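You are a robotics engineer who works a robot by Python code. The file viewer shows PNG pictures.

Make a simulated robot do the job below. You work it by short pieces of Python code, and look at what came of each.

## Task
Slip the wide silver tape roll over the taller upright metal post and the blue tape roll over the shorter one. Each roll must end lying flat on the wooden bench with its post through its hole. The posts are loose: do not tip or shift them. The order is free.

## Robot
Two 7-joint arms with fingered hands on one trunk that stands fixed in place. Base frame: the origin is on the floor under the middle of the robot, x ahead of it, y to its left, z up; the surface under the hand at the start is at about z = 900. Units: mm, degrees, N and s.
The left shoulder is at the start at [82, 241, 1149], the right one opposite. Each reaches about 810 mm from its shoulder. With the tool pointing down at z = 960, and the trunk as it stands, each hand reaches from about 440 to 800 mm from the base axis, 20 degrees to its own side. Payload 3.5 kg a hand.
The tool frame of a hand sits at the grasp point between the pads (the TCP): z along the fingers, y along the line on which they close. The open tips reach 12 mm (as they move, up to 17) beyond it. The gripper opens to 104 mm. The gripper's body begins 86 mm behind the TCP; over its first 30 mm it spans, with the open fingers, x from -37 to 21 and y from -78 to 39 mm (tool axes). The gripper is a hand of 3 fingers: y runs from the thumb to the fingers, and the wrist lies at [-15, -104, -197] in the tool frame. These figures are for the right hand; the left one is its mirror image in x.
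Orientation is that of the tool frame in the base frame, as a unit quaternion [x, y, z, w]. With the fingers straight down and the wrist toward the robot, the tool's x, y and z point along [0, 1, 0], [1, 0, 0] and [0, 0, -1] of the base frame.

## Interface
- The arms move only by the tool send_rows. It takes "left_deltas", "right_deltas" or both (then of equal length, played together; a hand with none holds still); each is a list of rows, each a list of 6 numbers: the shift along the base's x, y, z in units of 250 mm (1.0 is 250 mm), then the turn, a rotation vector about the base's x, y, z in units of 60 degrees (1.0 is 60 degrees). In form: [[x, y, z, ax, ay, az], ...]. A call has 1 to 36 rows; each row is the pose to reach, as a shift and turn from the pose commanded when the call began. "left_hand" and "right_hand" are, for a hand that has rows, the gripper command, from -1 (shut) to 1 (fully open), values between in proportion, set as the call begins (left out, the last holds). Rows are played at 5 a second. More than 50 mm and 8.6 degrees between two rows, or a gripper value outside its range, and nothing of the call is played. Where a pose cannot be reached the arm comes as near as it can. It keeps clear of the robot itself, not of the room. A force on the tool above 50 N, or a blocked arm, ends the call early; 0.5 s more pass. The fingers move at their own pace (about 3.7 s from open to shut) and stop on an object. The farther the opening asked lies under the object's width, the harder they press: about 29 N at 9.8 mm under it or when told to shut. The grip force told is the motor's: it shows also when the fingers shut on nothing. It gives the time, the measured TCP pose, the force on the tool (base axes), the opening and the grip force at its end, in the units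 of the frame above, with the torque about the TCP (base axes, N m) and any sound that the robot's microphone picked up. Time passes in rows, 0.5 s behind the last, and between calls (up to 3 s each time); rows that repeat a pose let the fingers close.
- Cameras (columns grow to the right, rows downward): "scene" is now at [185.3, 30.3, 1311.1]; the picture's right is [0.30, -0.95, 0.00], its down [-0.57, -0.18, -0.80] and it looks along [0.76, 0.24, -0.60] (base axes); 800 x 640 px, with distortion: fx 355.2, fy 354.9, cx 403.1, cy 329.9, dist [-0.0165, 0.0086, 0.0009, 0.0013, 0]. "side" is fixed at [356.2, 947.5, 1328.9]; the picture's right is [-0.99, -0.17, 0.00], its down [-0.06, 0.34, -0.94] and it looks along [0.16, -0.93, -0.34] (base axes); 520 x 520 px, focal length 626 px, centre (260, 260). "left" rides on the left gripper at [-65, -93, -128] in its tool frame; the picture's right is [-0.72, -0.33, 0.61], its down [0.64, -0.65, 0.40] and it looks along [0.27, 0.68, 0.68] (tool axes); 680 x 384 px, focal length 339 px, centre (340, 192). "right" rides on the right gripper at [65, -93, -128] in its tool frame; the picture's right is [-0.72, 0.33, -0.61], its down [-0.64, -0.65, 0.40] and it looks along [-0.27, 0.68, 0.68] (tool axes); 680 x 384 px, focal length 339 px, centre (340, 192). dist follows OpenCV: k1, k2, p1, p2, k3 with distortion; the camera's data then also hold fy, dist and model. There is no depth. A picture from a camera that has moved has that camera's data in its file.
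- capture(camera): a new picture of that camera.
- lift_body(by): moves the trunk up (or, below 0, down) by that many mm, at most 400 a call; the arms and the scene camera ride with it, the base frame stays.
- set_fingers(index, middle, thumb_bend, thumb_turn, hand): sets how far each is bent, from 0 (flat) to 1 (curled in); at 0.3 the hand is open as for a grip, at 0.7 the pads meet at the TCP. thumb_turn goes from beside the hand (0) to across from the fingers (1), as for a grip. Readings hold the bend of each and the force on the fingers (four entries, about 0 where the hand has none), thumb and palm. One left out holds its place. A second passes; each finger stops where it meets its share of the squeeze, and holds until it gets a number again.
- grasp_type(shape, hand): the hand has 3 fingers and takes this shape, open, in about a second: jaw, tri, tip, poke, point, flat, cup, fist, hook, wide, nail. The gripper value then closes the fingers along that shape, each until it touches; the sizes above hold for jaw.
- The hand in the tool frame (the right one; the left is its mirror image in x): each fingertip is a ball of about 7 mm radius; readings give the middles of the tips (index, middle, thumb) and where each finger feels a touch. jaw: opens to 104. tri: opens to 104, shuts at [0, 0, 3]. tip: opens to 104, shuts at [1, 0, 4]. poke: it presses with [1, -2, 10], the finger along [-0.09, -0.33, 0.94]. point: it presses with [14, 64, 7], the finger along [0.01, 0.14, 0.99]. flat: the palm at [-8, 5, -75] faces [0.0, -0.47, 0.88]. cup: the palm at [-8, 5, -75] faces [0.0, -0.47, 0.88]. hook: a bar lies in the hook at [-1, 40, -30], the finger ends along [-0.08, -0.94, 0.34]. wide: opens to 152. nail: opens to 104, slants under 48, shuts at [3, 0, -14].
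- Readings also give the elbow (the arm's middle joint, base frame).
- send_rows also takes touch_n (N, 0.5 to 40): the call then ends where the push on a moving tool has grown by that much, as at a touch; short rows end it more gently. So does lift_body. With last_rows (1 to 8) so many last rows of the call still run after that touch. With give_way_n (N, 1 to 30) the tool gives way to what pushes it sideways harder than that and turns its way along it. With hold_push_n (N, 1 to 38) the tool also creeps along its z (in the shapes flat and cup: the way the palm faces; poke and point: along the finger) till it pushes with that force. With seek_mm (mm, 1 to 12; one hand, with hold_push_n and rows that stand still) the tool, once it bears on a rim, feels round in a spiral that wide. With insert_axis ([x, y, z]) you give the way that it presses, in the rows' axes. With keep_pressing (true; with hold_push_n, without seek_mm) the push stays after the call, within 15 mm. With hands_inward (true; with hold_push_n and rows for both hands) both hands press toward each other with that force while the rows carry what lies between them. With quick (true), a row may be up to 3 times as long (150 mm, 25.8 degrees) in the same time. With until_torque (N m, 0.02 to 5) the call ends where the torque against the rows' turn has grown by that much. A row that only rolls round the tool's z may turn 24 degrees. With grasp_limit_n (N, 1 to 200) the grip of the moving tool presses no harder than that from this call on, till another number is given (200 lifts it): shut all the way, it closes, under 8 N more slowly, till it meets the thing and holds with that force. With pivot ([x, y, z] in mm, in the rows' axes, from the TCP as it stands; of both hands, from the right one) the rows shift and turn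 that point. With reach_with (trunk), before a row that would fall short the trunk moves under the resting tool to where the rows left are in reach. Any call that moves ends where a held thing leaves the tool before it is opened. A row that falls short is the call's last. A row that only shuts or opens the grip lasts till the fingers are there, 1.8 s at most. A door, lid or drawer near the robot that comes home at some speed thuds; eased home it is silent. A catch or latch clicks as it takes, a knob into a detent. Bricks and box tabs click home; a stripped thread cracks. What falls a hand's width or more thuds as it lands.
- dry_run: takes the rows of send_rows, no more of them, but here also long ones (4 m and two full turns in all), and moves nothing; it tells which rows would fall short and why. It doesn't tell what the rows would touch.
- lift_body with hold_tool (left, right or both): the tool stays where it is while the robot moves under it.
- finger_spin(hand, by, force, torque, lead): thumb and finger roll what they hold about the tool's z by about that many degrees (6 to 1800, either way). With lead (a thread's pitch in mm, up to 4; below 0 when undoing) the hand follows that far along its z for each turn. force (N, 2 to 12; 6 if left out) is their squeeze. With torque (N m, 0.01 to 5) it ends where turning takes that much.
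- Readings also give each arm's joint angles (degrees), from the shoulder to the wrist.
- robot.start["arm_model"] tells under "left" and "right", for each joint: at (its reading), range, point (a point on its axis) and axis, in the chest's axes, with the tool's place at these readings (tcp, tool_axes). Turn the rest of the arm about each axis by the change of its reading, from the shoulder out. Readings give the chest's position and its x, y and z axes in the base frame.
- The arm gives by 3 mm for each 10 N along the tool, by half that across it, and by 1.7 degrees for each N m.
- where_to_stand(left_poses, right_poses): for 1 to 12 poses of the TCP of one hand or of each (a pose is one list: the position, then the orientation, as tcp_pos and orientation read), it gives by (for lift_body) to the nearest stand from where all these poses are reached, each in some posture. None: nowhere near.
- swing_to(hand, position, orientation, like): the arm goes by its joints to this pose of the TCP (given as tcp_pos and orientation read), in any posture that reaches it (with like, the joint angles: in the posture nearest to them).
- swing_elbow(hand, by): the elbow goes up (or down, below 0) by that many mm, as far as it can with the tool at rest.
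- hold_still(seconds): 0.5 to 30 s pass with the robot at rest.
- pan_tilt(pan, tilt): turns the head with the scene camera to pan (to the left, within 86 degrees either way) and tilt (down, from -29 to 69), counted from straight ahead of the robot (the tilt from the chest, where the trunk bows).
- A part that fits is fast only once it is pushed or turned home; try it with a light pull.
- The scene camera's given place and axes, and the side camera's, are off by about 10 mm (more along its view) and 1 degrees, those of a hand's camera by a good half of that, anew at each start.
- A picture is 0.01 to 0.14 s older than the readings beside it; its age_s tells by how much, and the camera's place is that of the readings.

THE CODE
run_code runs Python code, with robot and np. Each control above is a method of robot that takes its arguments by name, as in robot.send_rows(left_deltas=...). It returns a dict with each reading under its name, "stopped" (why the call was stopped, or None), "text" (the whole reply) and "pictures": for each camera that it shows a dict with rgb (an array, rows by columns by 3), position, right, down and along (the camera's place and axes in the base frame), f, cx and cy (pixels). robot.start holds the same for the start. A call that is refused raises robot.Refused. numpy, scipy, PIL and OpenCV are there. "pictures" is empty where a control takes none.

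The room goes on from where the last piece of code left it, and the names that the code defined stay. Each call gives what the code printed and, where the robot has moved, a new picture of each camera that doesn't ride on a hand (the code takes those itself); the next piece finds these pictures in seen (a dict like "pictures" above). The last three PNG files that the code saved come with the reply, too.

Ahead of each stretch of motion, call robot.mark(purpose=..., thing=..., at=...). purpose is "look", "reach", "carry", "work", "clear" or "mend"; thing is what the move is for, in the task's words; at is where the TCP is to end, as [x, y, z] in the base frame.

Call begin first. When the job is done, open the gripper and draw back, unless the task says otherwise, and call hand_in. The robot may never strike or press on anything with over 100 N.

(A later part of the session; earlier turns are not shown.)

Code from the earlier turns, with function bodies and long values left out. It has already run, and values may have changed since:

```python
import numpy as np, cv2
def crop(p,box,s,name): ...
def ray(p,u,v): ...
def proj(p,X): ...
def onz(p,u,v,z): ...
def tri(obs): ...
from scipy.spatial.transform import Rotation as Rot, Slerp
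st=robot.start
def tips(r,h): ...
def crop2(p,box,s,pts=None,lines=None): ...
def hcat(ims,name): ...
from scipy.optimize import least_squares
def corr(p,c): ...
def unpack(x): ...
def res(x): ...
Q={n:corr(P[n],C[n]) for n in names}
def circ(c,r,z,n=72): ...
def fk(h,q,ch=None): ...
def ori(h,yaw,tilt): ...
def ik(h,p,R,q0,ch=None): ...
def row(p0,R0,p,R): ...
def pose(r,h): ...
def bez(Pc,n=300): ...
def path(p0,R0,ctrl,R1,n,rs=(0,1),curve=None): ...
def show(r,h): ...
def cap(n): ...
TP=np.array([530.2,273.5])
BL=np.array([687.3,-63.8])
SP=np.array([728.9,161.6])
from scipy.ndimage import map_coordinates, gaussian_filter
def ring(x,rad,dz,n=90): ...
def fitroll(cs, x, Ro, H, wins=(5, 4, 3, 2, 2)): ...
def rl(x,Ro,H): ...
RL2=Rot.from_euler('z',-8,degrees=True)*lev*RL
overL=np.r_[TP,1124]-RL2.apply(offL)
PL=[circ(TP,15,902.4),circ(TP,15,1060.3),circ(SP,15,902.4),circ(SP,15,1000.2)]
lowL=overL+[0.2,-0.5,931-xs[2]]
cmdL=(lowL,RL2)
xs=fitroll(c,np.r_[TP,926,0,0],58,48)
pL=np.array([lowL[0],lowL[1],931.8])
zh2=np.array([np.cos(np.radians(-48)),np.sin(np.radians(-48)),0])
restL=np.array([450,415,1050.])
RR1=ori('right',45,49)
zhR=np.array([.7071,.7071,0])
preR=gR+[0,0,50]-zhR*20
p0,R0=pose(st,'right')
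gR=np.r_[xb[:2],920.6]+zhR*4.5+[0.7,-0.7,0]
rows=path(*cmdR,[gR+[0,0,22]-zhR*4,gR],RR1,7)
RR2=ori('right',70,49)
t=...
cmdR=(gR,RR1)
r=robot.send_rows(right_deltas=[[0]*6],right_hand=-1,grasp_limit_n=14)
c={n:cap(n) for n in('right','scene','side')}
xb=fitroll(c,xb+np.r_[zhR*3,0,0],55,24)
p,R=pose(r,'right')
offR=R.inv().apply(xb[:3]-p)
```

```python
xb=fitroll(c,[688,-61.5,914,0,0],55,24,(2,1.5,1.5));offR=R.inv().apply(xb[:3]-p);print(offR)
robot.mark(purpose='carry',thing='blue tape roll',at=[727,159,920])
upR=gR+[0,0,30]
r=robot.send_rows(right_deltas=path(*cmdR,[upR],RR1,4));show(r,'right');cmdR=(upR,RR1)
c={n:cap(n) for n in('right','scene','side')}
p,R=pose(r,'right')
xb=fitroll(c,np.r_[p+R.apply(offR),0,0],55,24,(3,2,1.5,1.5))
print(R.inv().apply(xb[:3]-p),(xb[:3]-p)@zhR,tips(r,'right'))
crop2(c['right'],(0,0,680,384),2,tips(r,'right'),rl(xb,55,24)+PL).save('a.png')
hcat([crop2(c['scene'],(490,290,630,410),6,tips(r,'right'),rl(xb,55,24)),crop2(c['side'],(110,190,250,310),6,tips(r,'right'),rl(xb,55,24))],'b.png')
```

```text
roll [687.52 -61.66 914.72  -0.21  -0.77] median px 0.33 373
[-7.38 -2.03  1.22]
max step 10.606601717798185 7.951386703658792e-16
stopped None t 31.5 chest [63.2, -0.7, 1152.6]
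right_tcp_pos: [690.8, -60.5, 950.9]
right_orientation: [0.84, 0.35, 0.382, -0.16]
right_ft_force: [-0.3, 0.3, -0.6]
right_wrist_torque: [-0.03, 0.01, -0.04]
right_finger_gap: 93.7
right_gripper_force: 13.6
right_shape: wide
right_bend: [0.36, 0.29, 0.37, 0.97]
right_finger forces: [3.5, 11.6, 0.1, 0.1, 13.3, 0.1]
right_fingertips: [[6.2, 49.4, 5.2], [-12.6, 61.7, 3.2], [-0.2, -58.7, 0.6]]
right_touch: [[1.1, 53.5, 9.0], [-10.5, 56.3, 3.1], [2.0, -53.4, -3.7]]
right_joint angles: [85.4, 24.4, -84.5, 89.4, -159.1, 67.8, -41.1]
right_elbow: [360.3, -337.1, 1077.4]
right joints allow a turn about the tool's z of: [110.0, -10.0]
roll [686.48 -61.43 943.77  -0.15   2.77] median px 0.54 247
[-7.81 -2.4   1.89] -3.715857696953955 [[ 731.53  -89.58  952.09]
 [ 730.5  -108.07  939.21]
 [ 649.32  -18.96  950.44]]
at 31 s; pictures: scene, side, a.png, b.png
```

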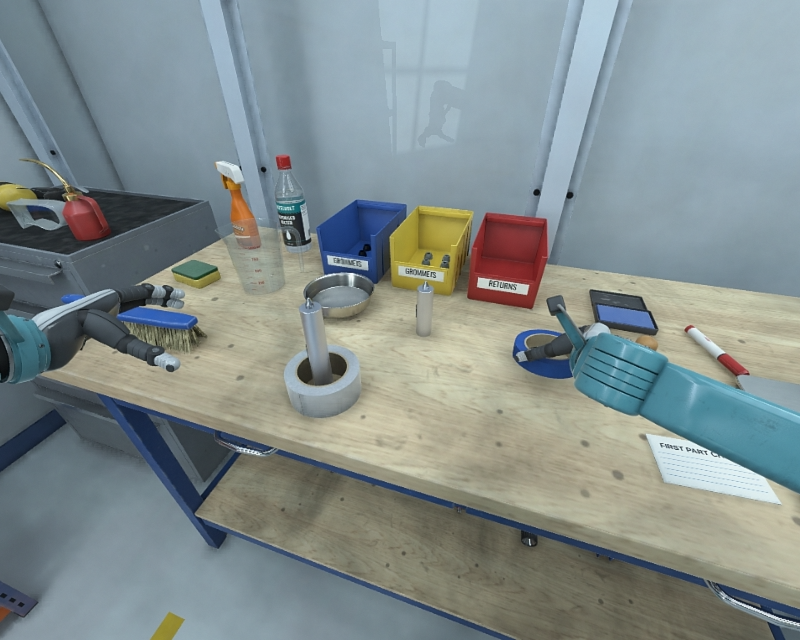

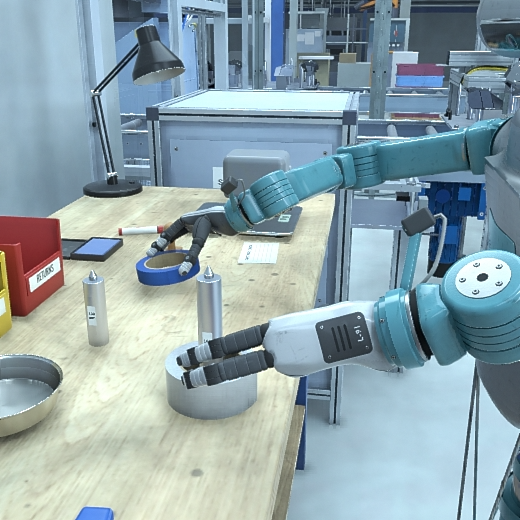

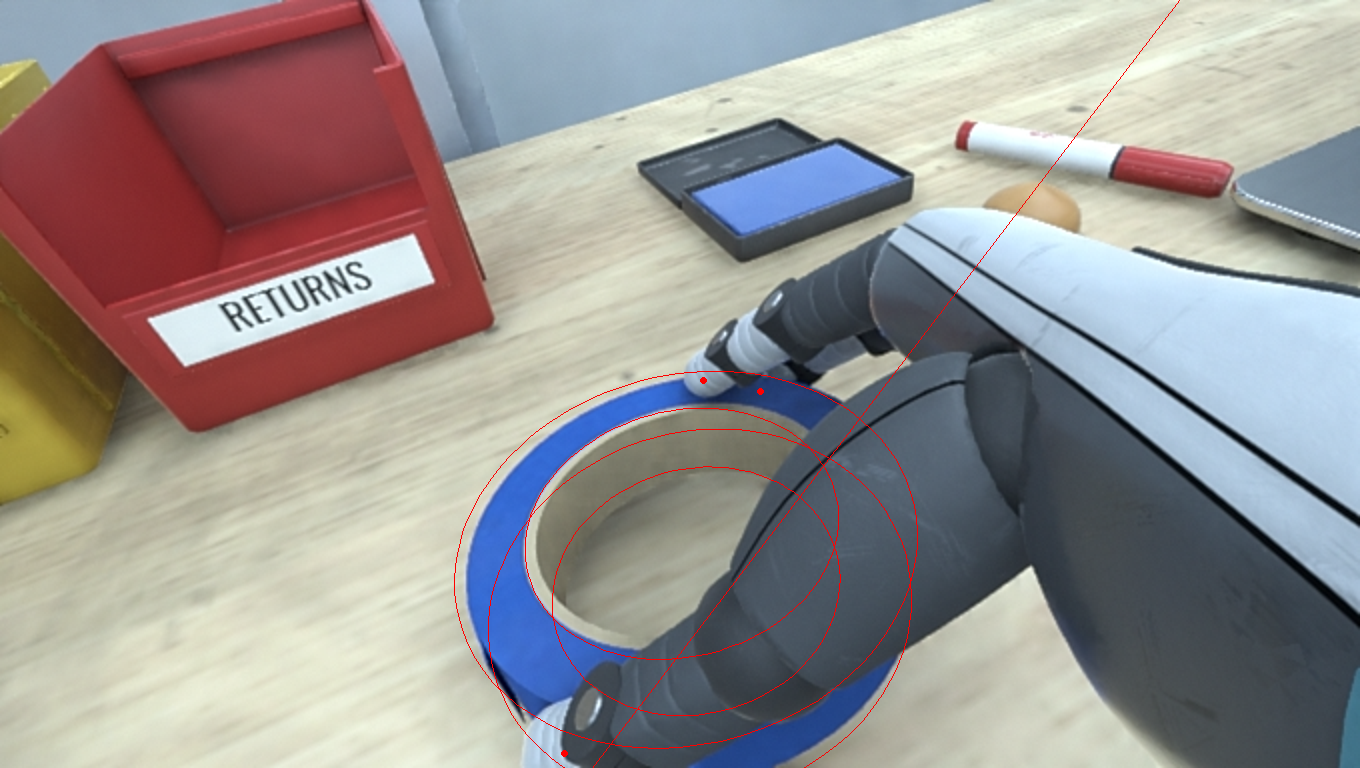

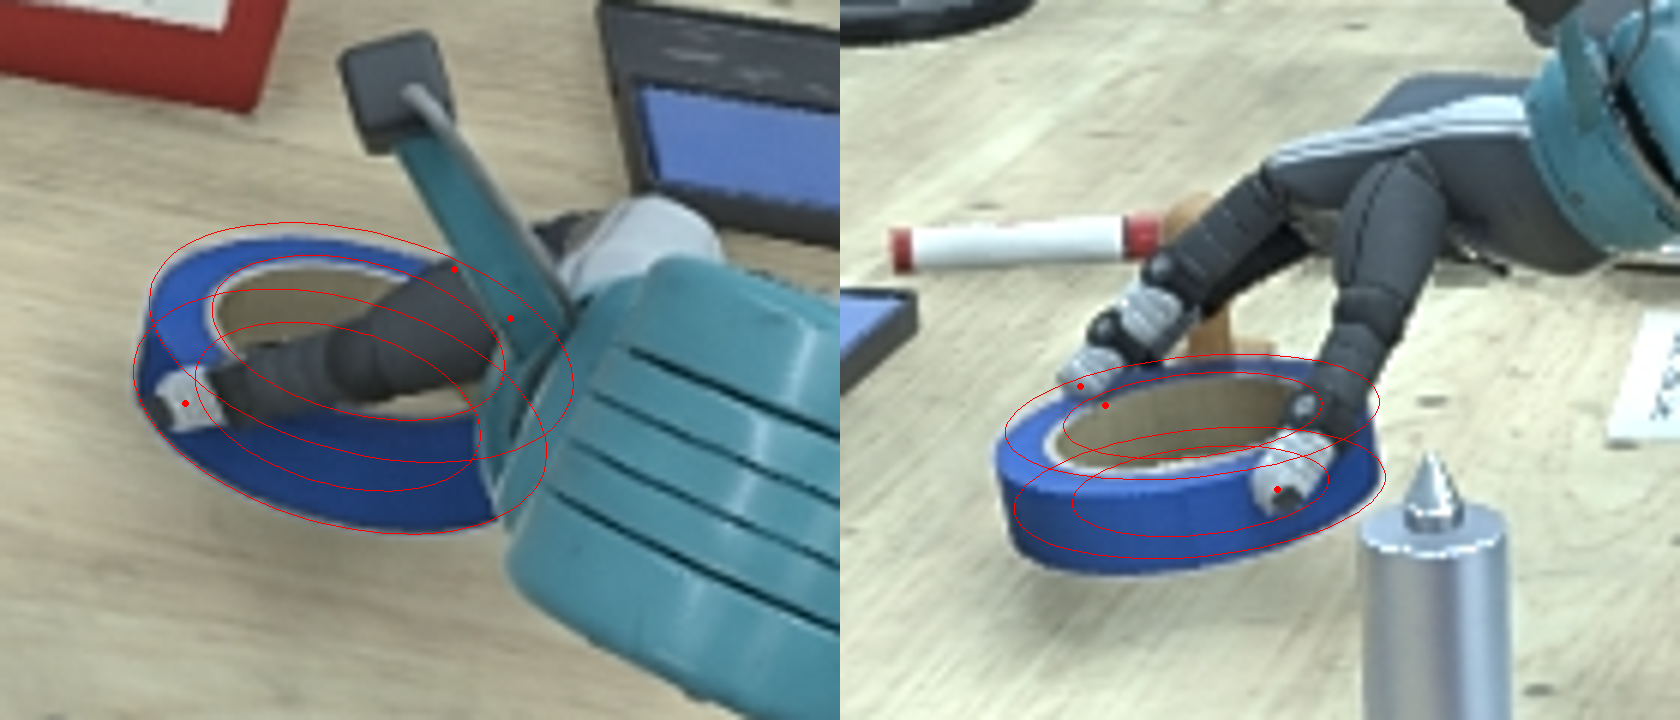

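```python
def fitblue(cs,x,wins=(8,5,3,2,2)):
    # edges of the blue face (outer r=55, inner r=41) and the lower outline
    x=np.array(x,float)
    ims={}
    for n,p in cs.items():
        a=gaussian_filter(p['rgb'].astype(float),(.5,.5,0));ims[n]=(a[...,2]-a[...,0])/(a[...,2]+a[...,0]+20),a[...,0]
    for w in wins:
        M=[]
        for n,p in cs.items():
            for rad,dz,sg in((41,12,-1),(55,12,1),(55,-12,1)):
                q=proj(p,ring(x,rad,dz));t=np.gradient(q,axis=0);nn=np.stack([t[:,1],-t[:,0]],1);nn/=np.linalg.norm(nn,axis=1)[:,None]
                nn*=sg*np.sign(((q-q.mean(0))*nn).sum(1))[:,None]
                s=np.arange(-w,w+.01,.25)*(1.5 if n in('left','right') else 1)
                G=q[:,None]+s[None,:,None]*nn[:,None]
                B,Rd=[map_coordinates(im,[G[...,1]-.5,G[...,0]-.5],order=1,mode='nearest') for im in ims[n]]
                g=np.gradient(Rd,axis=1);j=g.argmax(1)
                ok=(B[:,0]>.3)&(B[:,-1]<.1)&(j>0)&(j<len(s)-1)&(Rd.max(1)>115)
                M.append((p,rad,dz,ok,G[np.arange(len(j)),j],nn))
        f=lambda x:np.concatenate([((proj(p,ring(x,rad,dz))-e)*nn).sum(1)[ok] for p,rad,dz,ok,e,nn in M])
        s_=least_squares(f,x,loss='cauchy',f_scale=.3*w);x=s_.x
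    print('blue',x,'median px',np.median(abs(s_.fun)).round(2),len(s_.fun));return x
xb=fitblue(c,[687,-61,941,-6,7])
def inroll(x,X):
    q=Rot.from_rotvec(np.radians([x[3],x[4],0])).inv().apply(X-x[:3]);return np.c_[np.hypot(q[:,0],q[:,1]),np.degrees(np.arctan2(q[:,1],q[:,0])),q[:,2]]
print('tips r,angle,h',inroll(xb,tips(r,'right')),'touch',inroll(xb,R.apply(r['right_touch'])+p))
c={n:cap(n) for n in('right','scene','side')}
xb2=fitblue(c,xb)
crop2(c['right'],(200,130,500,384),4,tips(r,'right'),rl(xb2,55,24)).save('a.png')
hcat([crop2(c['scene'],(490,290,630,410),6,tips(r,'right'),rl(xb2,55,24)),crop2(c['side'],(110,190,250,310),6,tips(r,'right'),rl(xb2,55,24))],'b.png')
```

```text
blue [689.57 -63.2  940.31  -2.51   6.1 ] median px 0.27 303
tips r,angle,h [[ 48.68 -33.64  15.01]
 [ 60.73 -47.64   1.29]
 [ 60.17 133.22   7.73]] touch [[ 53.01 -34.36   8.83]
 [ 55.22 -46.75   2.84]
 [ 55.02 135.39  12.22]]
blue [689.69 -63.22 940.12  -2.29   5.98] median px 0.26 300
at 31 s; pictures: a.png, b.png
```

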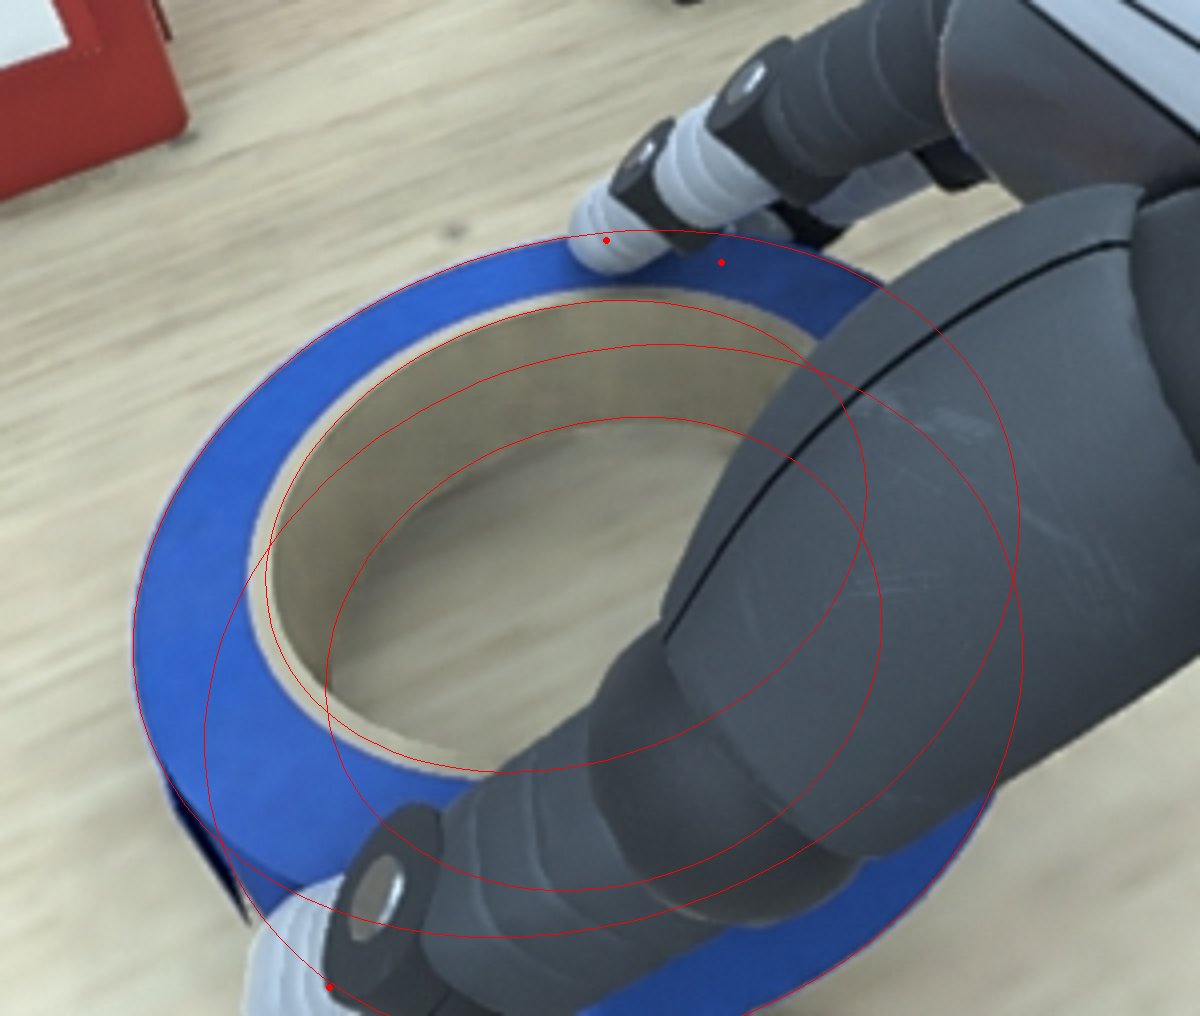

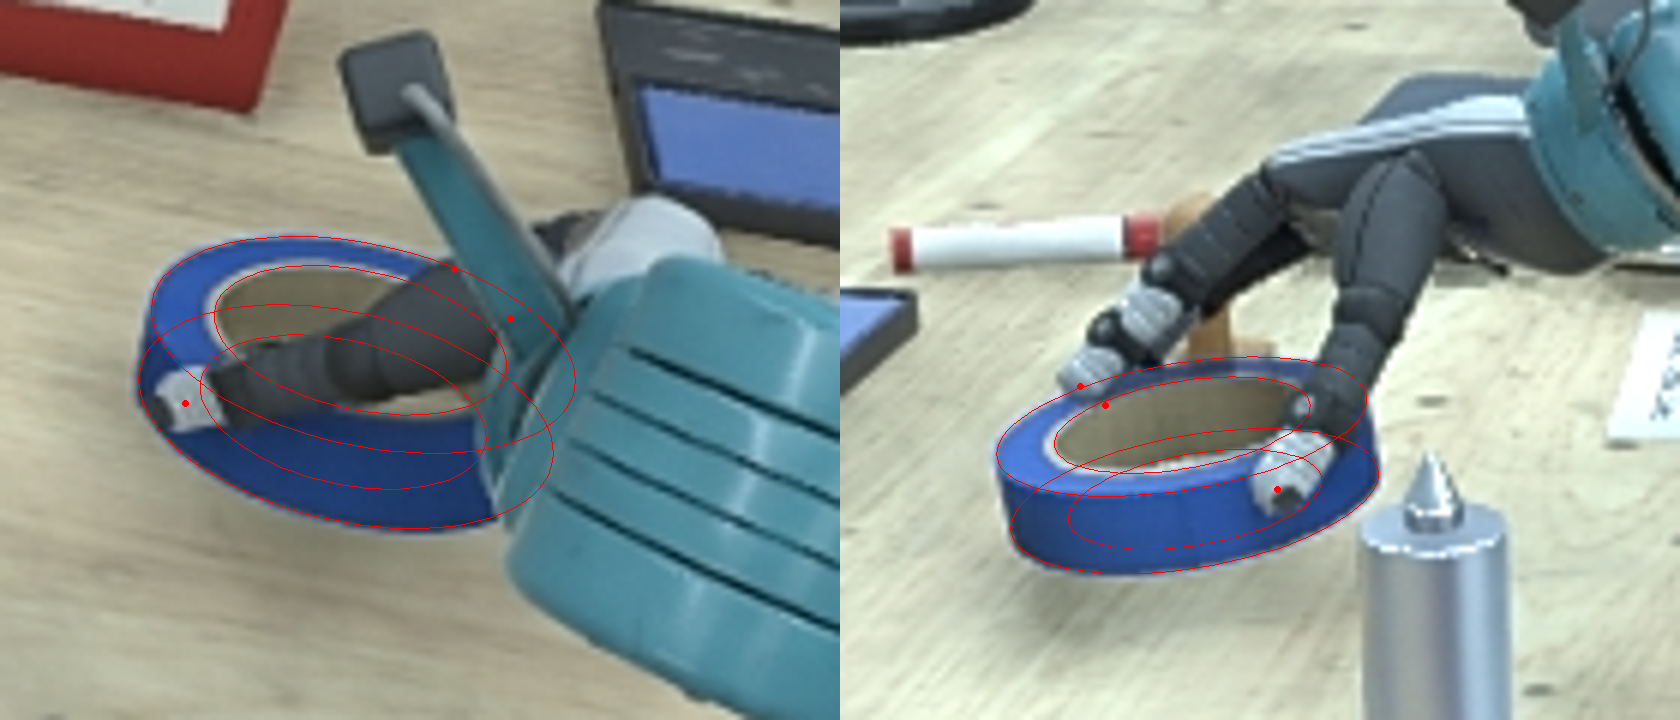

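```python
r=robot.hold_still(seconds=1.5);show(r,'right')
c={n:cap(n) for n in('right','scene','side')}
xb3=fitblue(c,xb);p,R=pose(r,'right')
print('tips r,angle,h',inroll(xb3,tips(r,'right')))
crop2(c['right'],(200,130,500,384),4,tips(r,'right'),rl(xb3,55,24)).save('a.png')
hcat([crop2(c['scene'],(490,290,630,410),6,tips(r,'right'),rl(xb3,55,24)),crop2(c['side'],(110,190,250,310),6,tips(r,'right'),rl(xb3,55,24))],'b.png')
```

```text
stopped None t 33.0 chest [63.2, -0.7, 1152.6]
right_tcp_pos: [690.9, -60.6, 950.8]
right_orientation: [0.84, 0.35, 0.382, -0.16]
right_ft_force: [-0.4, -0.4, -1.6]
right_mean force: [0.04, -0.32, -1.11]
right_wrist_torque: [0.01, -0.02, -0.03]
right_finger_gap: 95.3
right_gripper_force: 13.9
right_shape: wide
right_bend: [0.35, 0.28, 0.37, 0.97]
right_finger forces: [4.1, 10.8, 0.0, 0.0, 12.4, 0.1]
right_fingertips: [[5.7, 51.5, 4.8], [-10.0, 61.8, 4.0], [0.4, -58.2, 2.5]]
right_touch: [[1.7, 54.5, 9.4], [-10.0, 58.1, 3.6], [-0.2, -52.0, -2.7]]
right_joint angles: [85.4, 24.4, -84.5, 89.4, -159.1, 67.7, -41.1]
right_elbow: [361.0, -338.0, 1077.4]
blue [691.42 -63.82 939.41  -2.94   5.96] median px 0.26 301
tips r,angle,h [[ 48.96 -35.59  15.24]
 [ 59.1  -46.53   3.18]
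 [ 61.26 132.4    8.21]]
at 33 s; pictures: scene, side, a.png, b.png
```

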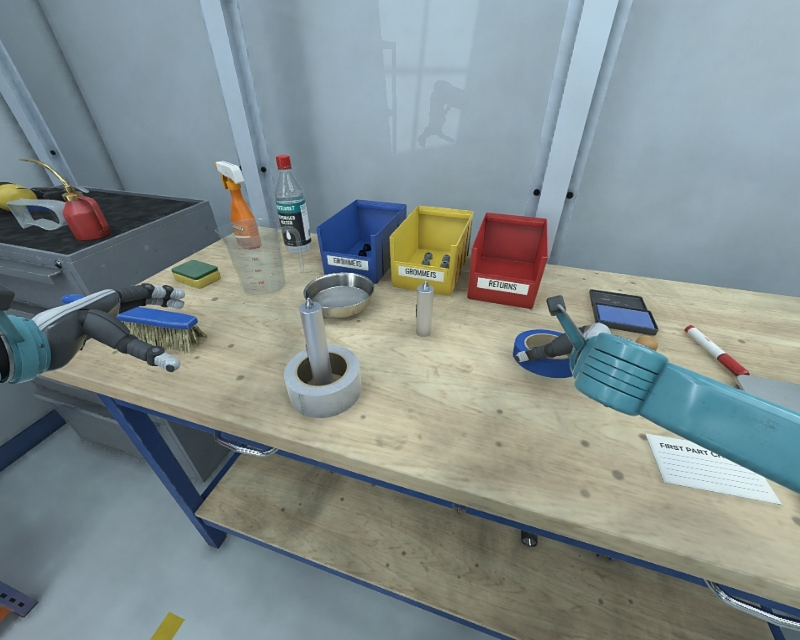

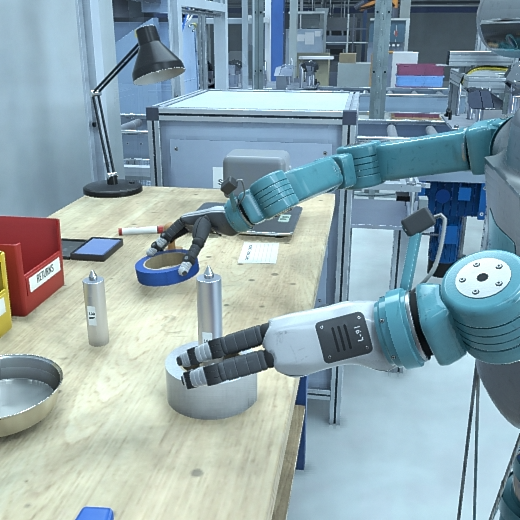

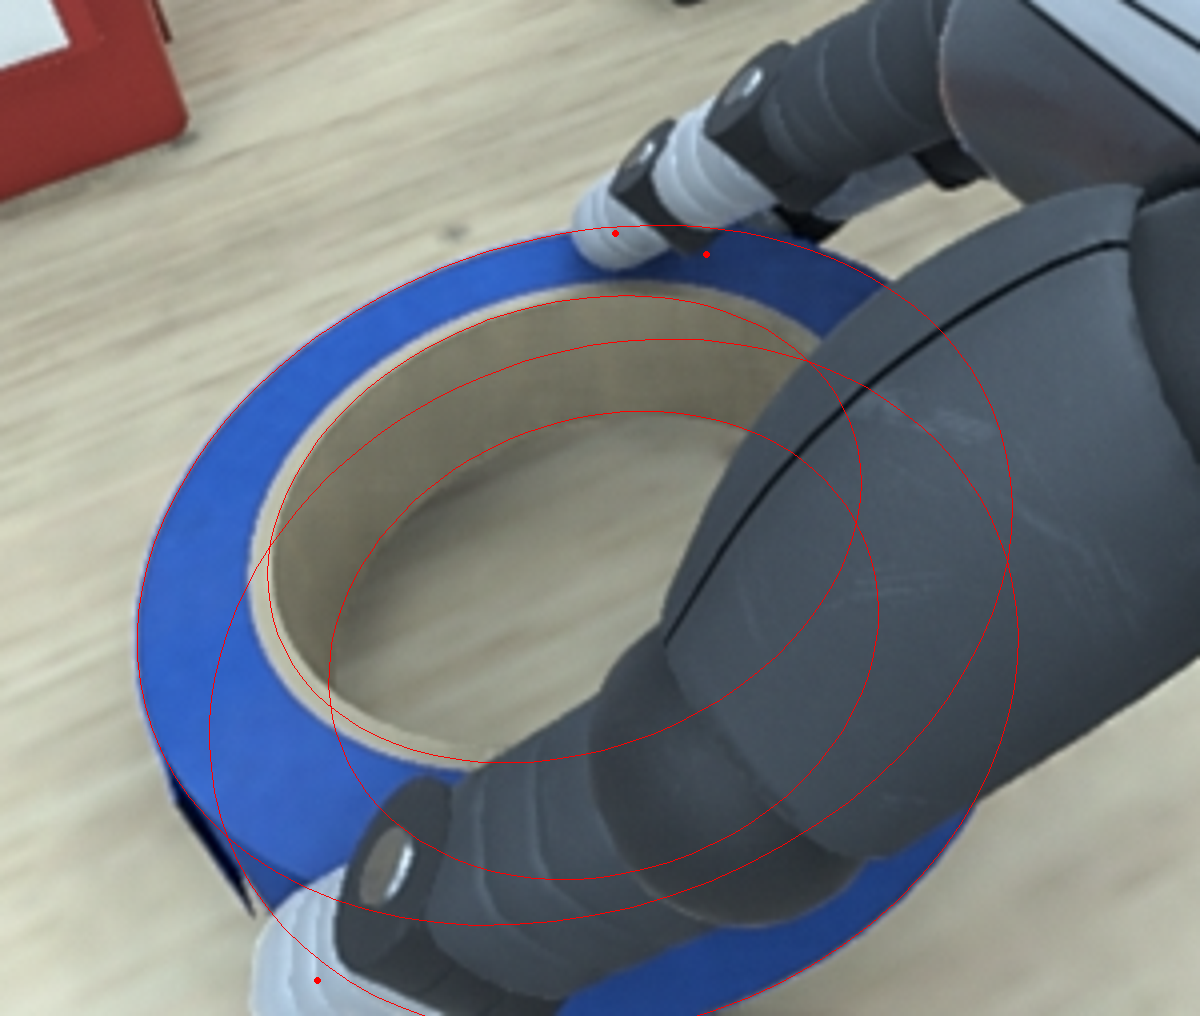

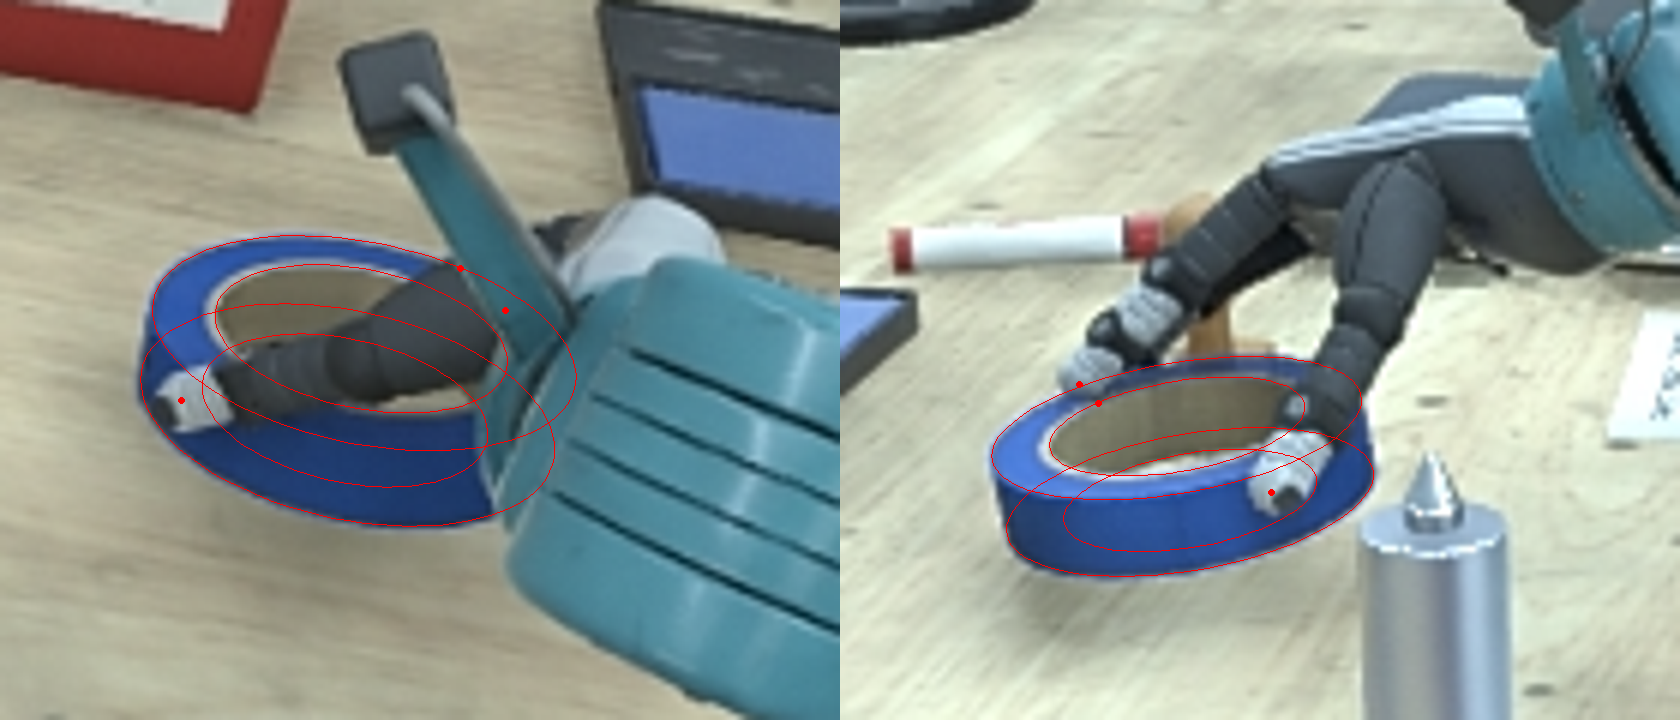

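```python
x0b=fitblue({n:Q[n] for n in('scene','side','right')},[688,-63.6,914,0,0],(3,2,2))
xb4=fitroll(c,xb3,55,24,(1.5,1,1))
print(inroll(xb4,tips(r,'right')))
xb=xb3.copy();xb[3:]=[-3.0,6.8]
offR=R.inv().apply(xb[:3]-p);print(offR)
lev=Rot.from_rotvec(np.radians([xb[3],xb[4],0])).inv()
for dy in(20,25,30):
    RR2=Rot.from_euler('z',dy,degrees=True)*lev*RR1
    tgt=SP+[-1.5,-1.5]
    overR=np.r_[tgt,1055]-RR2.apply(offR);endR=np.r_[tgt,910]-RR2.apply(offR)
    rows=path(*cmdR,[upR+[0,10,95],np.r_[upR[:2],overR[2]+15]+[10,70,0],overR+[-6,-40,12],overR],RR2,16,(0,.9))
    t=robot.dry_run(right_deltas=rows+[row(*cmdR,overR+(endR-overR)*s,RR2) for s in np.linspace(.1,1,10)])['text'];print(dy,t)
    q,e=ik('right',endR,RR2,np.array([88,-20,-80,25,-135,35,-85.]));print(q.round(),e,fk('right',q)[2][[3,5]].round())
for w in rows:
    m=upR+np.array(w[:3])*250+RR2.apply(offR);print(round(np.linalg.norm(m[:2]-SP)-70),round(m[2]-12-1016),end=' | ')
```

```text
blue [688.7  -64.29 914.13  -0.71  -0.6 ] median px 0.26 549
roll [691.26 -63.99 939.56  -2.88   6.02] median px 0.26 334
[[ 48.97 -35.31  15.19]
 [ 59.08 -46.3    3.14]
 [ 61.29 132.18   8.  ]]
[-9.85  2.65  6.02]
max step 28.35118916764292 2.3110806158994395
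20 every row is in reach
right fingertips at the last pose, as now bent (base frame): [[774.0, 148.0, 926.0], [780.0, 133.0, 913.0], [673.0, 188.0, 917.0]]
[  82.  -14.  -83.   35. -164.   31.  -52.] 0.1345730910308828 [[ 354. -138. 1063.]
 [ 553.   53. 1014.]]
max step 28.32764910031559 2.8249670295521176
25 every row is in reach
right fingertips at the last pose, as now bent (base frame): [[775.0, 152.0, 926.0], [782.0, 138.0, 913.0], [670.0, 184.0, 917.0]]
[  80.  -13.  -77.   34. -159.   26.  -65.] 0.10301164197016095 [[ 355. -144. 1058.]
 [ 563.   38. 1014.]]
max step 28.303311322828648 3.3475802164808615
30 every row is in reach
right fingertips at the last pose, as now bent (base frame): [[775.0, 156.0, 926.0], [784.0, 143.0, 913.0], [669.0, 179.0, 917.0]]
[  81.  -13.  -78.   31. -145.   20.  -79.] 0.06551112672941785 [[ 357. -145. 1063.]
 [ 574.   24. 1014.]]
156 -86 | 155 -78 | 153 -65 | 147 -47 | 138 -28 | 122 -8 | 100 9 | 75 21 | 48 28 | 21 32 | -4 34 | -26 33 | -44 32 | -57 30 | -65 28 | -68 27 |
at 33 s; pictures: scene, side
```

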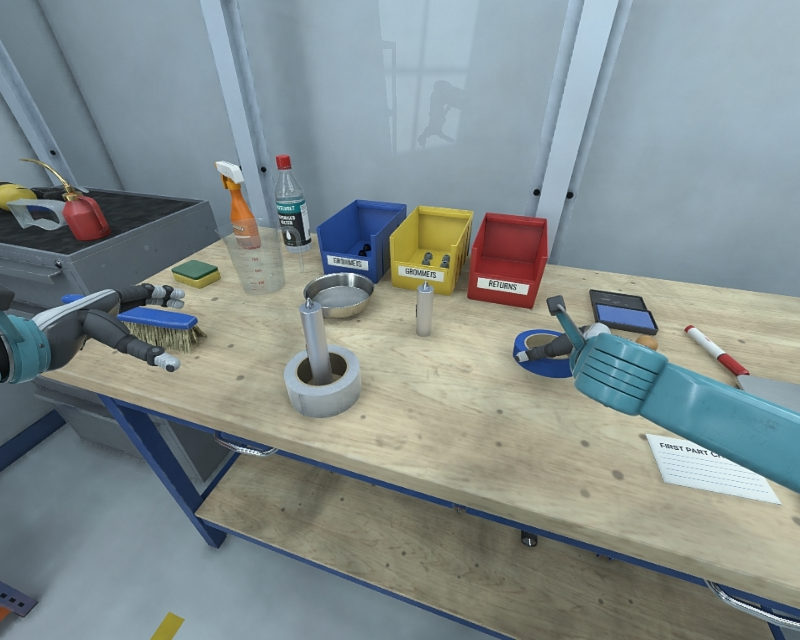

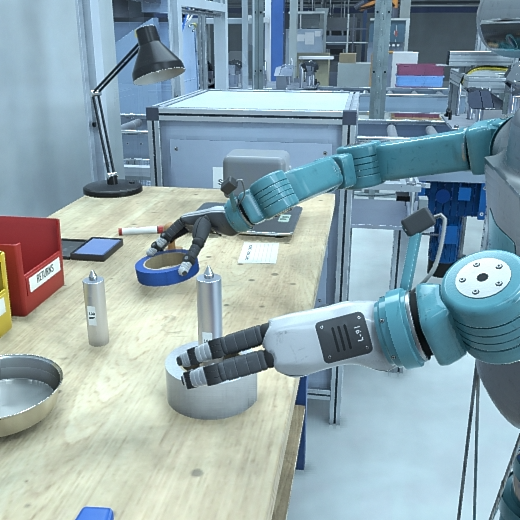

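```python
lev=Rot.from_rotvec(np.radians([-2.5,6.7,0])).inv()
RR2=Rot.from_euler('z',22,degrees=True)*lev*RR1
overR=np.r_[tgt,1055]-RR2.apply(offR);endR=np.r_[tgt,912]-RR2.apply(offR)
rows=path(*cmdR,[upR+[0,10,95],np.r_[upR[:2],overR[2]+15]+[10,70,0],overR+[-6,-40,12],overR],RR2,16,(0,.9))
t=robot.dry_run(right_deltas=rows+[row(*cmdR,overR+(endR-overR)*s,RR2) for s in np.linspace(.1,1,10)])['text'];assert t.startswith('every row')
robot.mark(purpose='carry',thing='blue tape roll',at=endR.tolist())
r=robot.send_rows(right_deltas=rows);show(r,'right');cmdR=(overR,RR2)
c={n:cap(n) for n in('right','scene','side')}
p,R=pose(r,'right')
xb=fitblue(c,np.r_[p+R.apply(offR),0,0],(4,3,2,2))
print(R.inv().apply(xb[:3]-p),overR,'tips r,angle,h',inroll(xb,tips(r,'right')))
crop2(c['right'],(200,130,500,384),4,tips(r,'right'),rl(xb,55,24)+PL[2:]).save('a.png')
hcat([crop2(c['scene'],(370,210,510,350),6,tips(r,'right'),rl(xb,55,24)+PL),crop2(c['side'],(30,190,190,355),5,tips(r,'right'),rl(xb,55,24)+PL)],'b.png')
```

```text
max step 28.349758191265135 2.505769540958517
stopped None t 36.7 chest [63.0, -0.8, 1153.1]
right_tcp_pos: [723.8, 161.6, 1065.8]
right_orientation: [0.732, 0.499, 0.4, -0.237]
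right_ft_force: [0.2, -0.5, -1.8]
right_wrist_torque: [0.02, 0.0, 0.01]
right_finger_gap: 95.0
right_gripper_force: 13.5
right_shape: wide
right_bend: [0.35, 0.29, 0.37, 0.97]
right_finger forces: [3.4, 12.0, 0.0, 0.0, 13.2, 0.1]
right_fingertips: [[5.7, 51.5, 4.8], [-10.0, 61.8, 4.0], [-0.4, -58.8, 1.7]]
right_touch: [[0.9, 53.9, 8.4], [-9.6, 57.0, 3.9], [-0.4, -53.4, -3.0]]
right_joint angles: [100.8, -8.8, -88.7, 46.7, -137.8, 40.8, -60.5]
right_elbow: [378.1, -167.3, 1155.0]
right joints allow a turn about the tool's z of: [20.0, -70.0]
blue [ 725.18  159.74 1053.75   -1.4     1.23] median px 0.39 279
[-10.65   1.37   5.94] [ 724.66  161.94 1066.38] tips r,angle,h [[ 49.77 -13.95  17.45]
 [ 60.23 -24.32   5.37]
 [ 60.77 155.     7.13]]
at 37 s; pictures: scene, side, a.png, b.png
```

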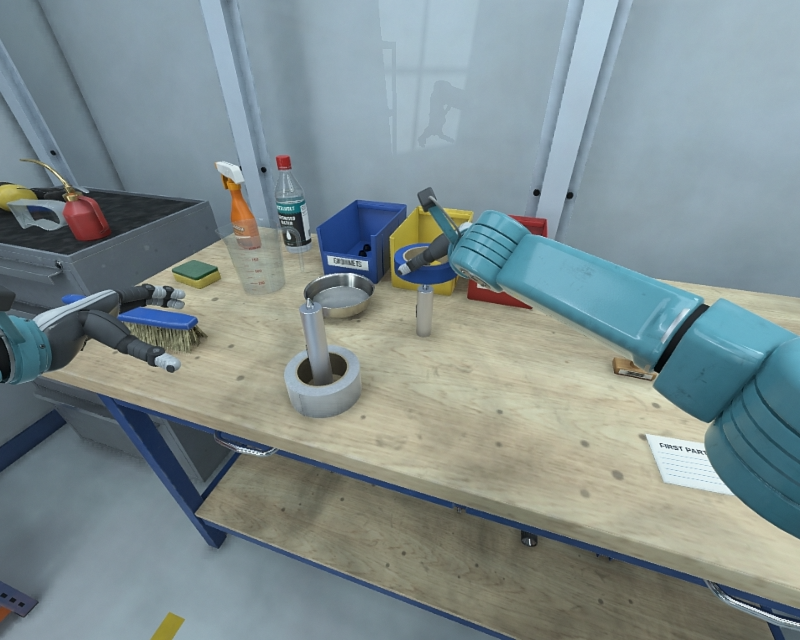

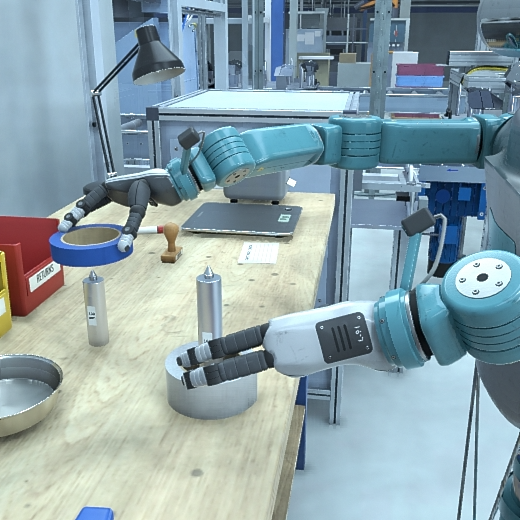

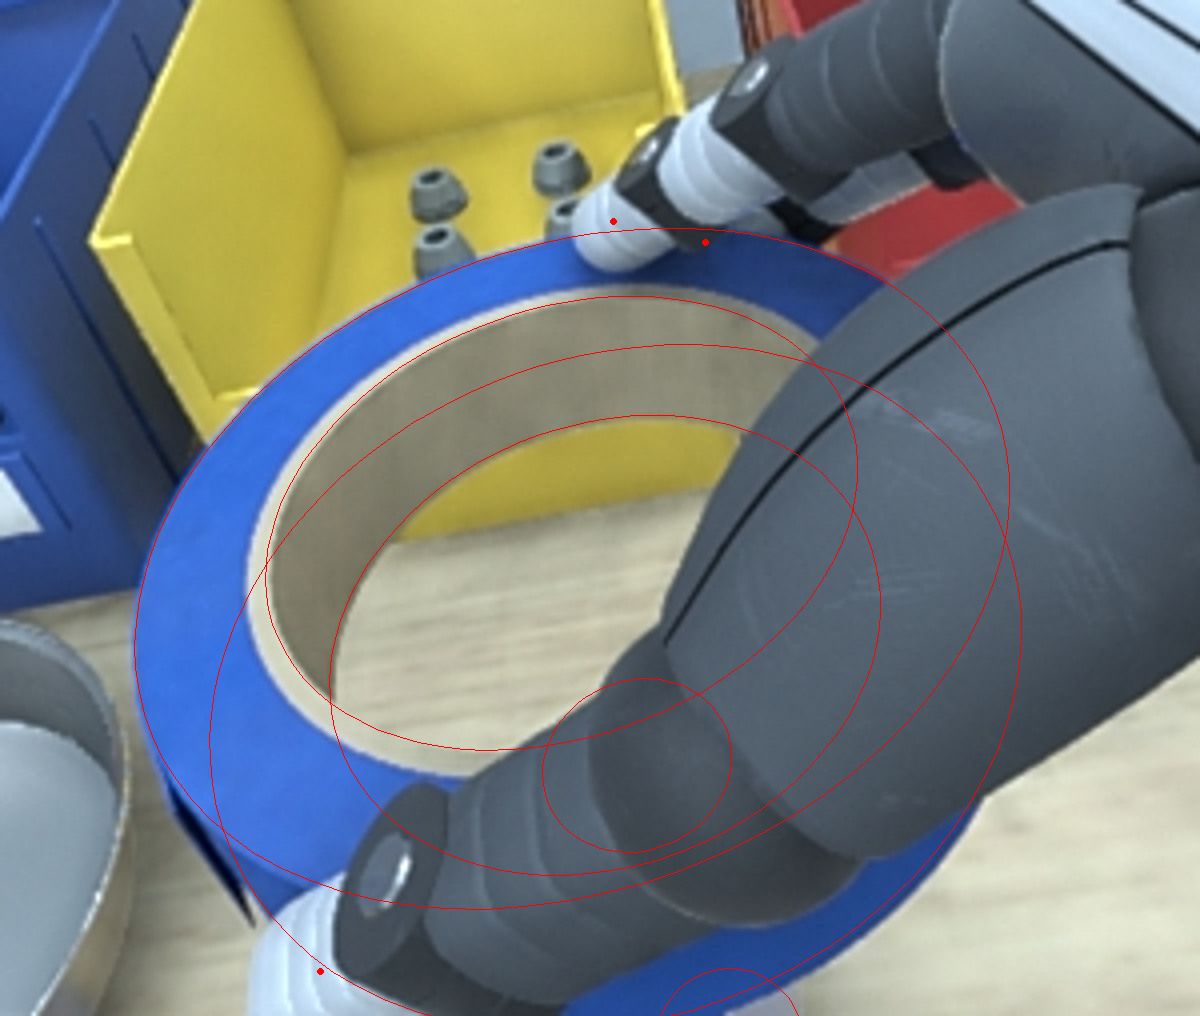

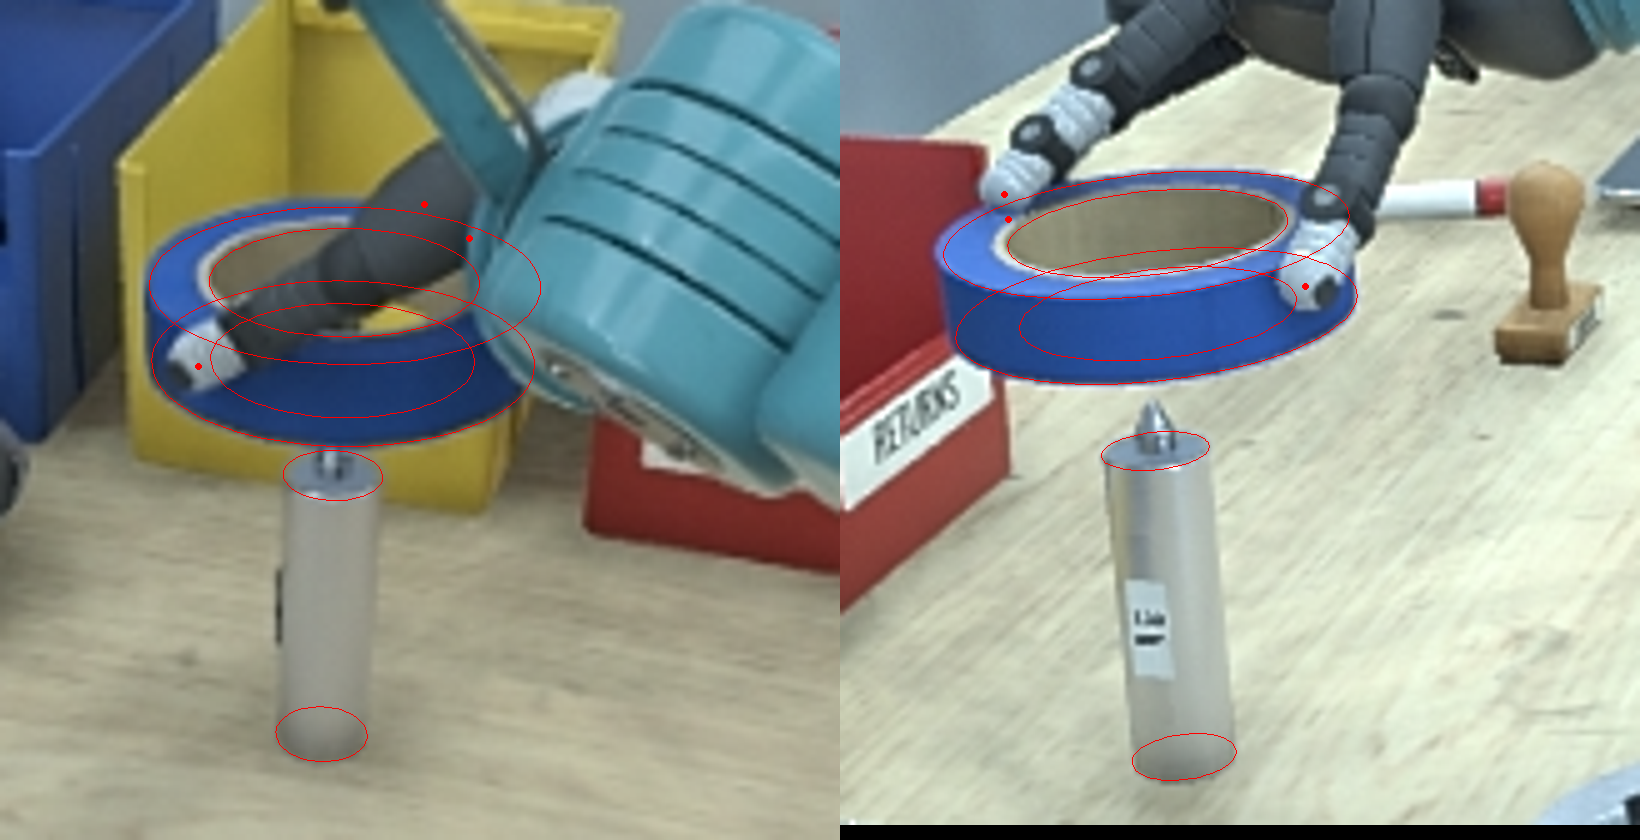

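```python
lowR=overR+[1.5,1,919.5-1054.3]
rows=path(*cmdR,[lowR],RR2,14)
t=robot.dry_run(right_deltas=rows+[row(*cmdR,lowR-[0,0,10],RR2)])['text'];print(t);assert t.startswith('every row')
r=robot.send_rows(right_deltas=rows);show(r,'right');cmdR=(lowR,RR2)
assert r['stopped'] is None
r=robot.send_rows(right_deltas=[[0,0,-d/250,0,0,0] for d in(2,4,6,7.5,9)],touch_n=2.5);show(r,'right')
c={n:cap(n) for n in('right','scene','side')}
p,R=pose(r,'right')
xb=fitblue(c,np.r_[p+R.apply(offR),0,0],(4,3,2,2))
crop2(c['right'],(0,0,680,384),2,tips(r,'right'),rl(xb,55,24)+PL[2:]).save('a.png')
hcat([crop2(c['scene'],(360,260,500,380),6,None,rl(xb,55,24)+PL),crop2(c['side'],(30,240,190,385),5,None,rl(xb,55,24)+PL)],'b.png')
```

```text
max step 14.999252122063174 0.0
every row is in reach
right fingertips at the last pose, as now bent (base frame): [[775.0, 150.0, 926.0], [782.0, 136.0, 913.0], [672.0, 187.0, 918.0]]
stopped None t 39.7 chest [63.0, -0.7, 1153.1]
right_tcp_pos: [725.6, 161.5, 931.9]
right_orientation: [0.732, 0.499, 0.399, -0.238]
right_ft_force: [0.3, 0.5, -1.5]
right_wrist_torque: [-0.03, -0.03, -0.01]
right_finger_gap: 96.5
right_gripper_force: 13.8
right_shape: wide
right_bend: [0.35, 0.28, 0.37, 0.97]
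right_finger forces: [1.7, 11.7, 0.0, 0.0, 12.1, 0.0]
right_fingertips: [[4.6, 51.2, 5.3], [-12.4, 62.3, 3.7], [-1.0, -57.3, 0.9]]
right_touch: [[0.9, 50.8, 7.7], [-11.1, 57.7, 5.5], [0.1, -51.8, -2.8]]
right_joint angles: [86.8, -13.7, -93.9, 34.9, -153.8, 28.5, -49.8]
right_elbow: [357.1, -141.1, 1082.8]
right joints allow a turn about the tool's z of: [20.0, -10.0]
stopped stopped in row 5 (right hand): the force on the tool changed by as much as was asked; the commanded pose now lies on the row's line, as far along as the tool got t 41.3 chest [62.8, -0.7, 1153.1]
right_tcp_pos: [725.8, 163.3, 926.1]
right_orientation: [0.732, 0.499, 0.401, -0.236]
right_ft_force: [0.3, 0.7, 1.4]
right_wrist_torque: [-0.04, -0.09, -0.03]
right_finger_gap: 96.4
right_gripper_force: 13.4
right_shape: wide
right_bend: [0.35, 0.28, 0.37, 0.97]
right_finger forces: [3.0, 11.6, 0.1, 0.1, 12.1, 0.0]
right_fingertips: [[6.3, 50.9, 5.0], [-12.4, 62.3, 3.7], [-1.0, -57.3, 0.9]]
right_touch: [[1.8, 53.2, 8.9], [-11.6, 57.5, 5.3], [0.3, -51.8, -2.7]]
right_joint angles: [86.0, -14.1, -94.1, 34.0, -155.0, 27.9, -49.0]
right_elbow: [361.2, -141.2, 1077.5]
right joints allow a turn about the tool's z of: [20.0, -10.0]
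stopped in row 5 (right hand): the force on the tool changed by as much as was asked; the commanded pose now lies on the row's line, as far along as the tool got
blue [728.41 159.45 912.91  -0.91  -0.4 ] median px 0.37 236
at 41 s; pictures: scene, side, a.png, b.png
```

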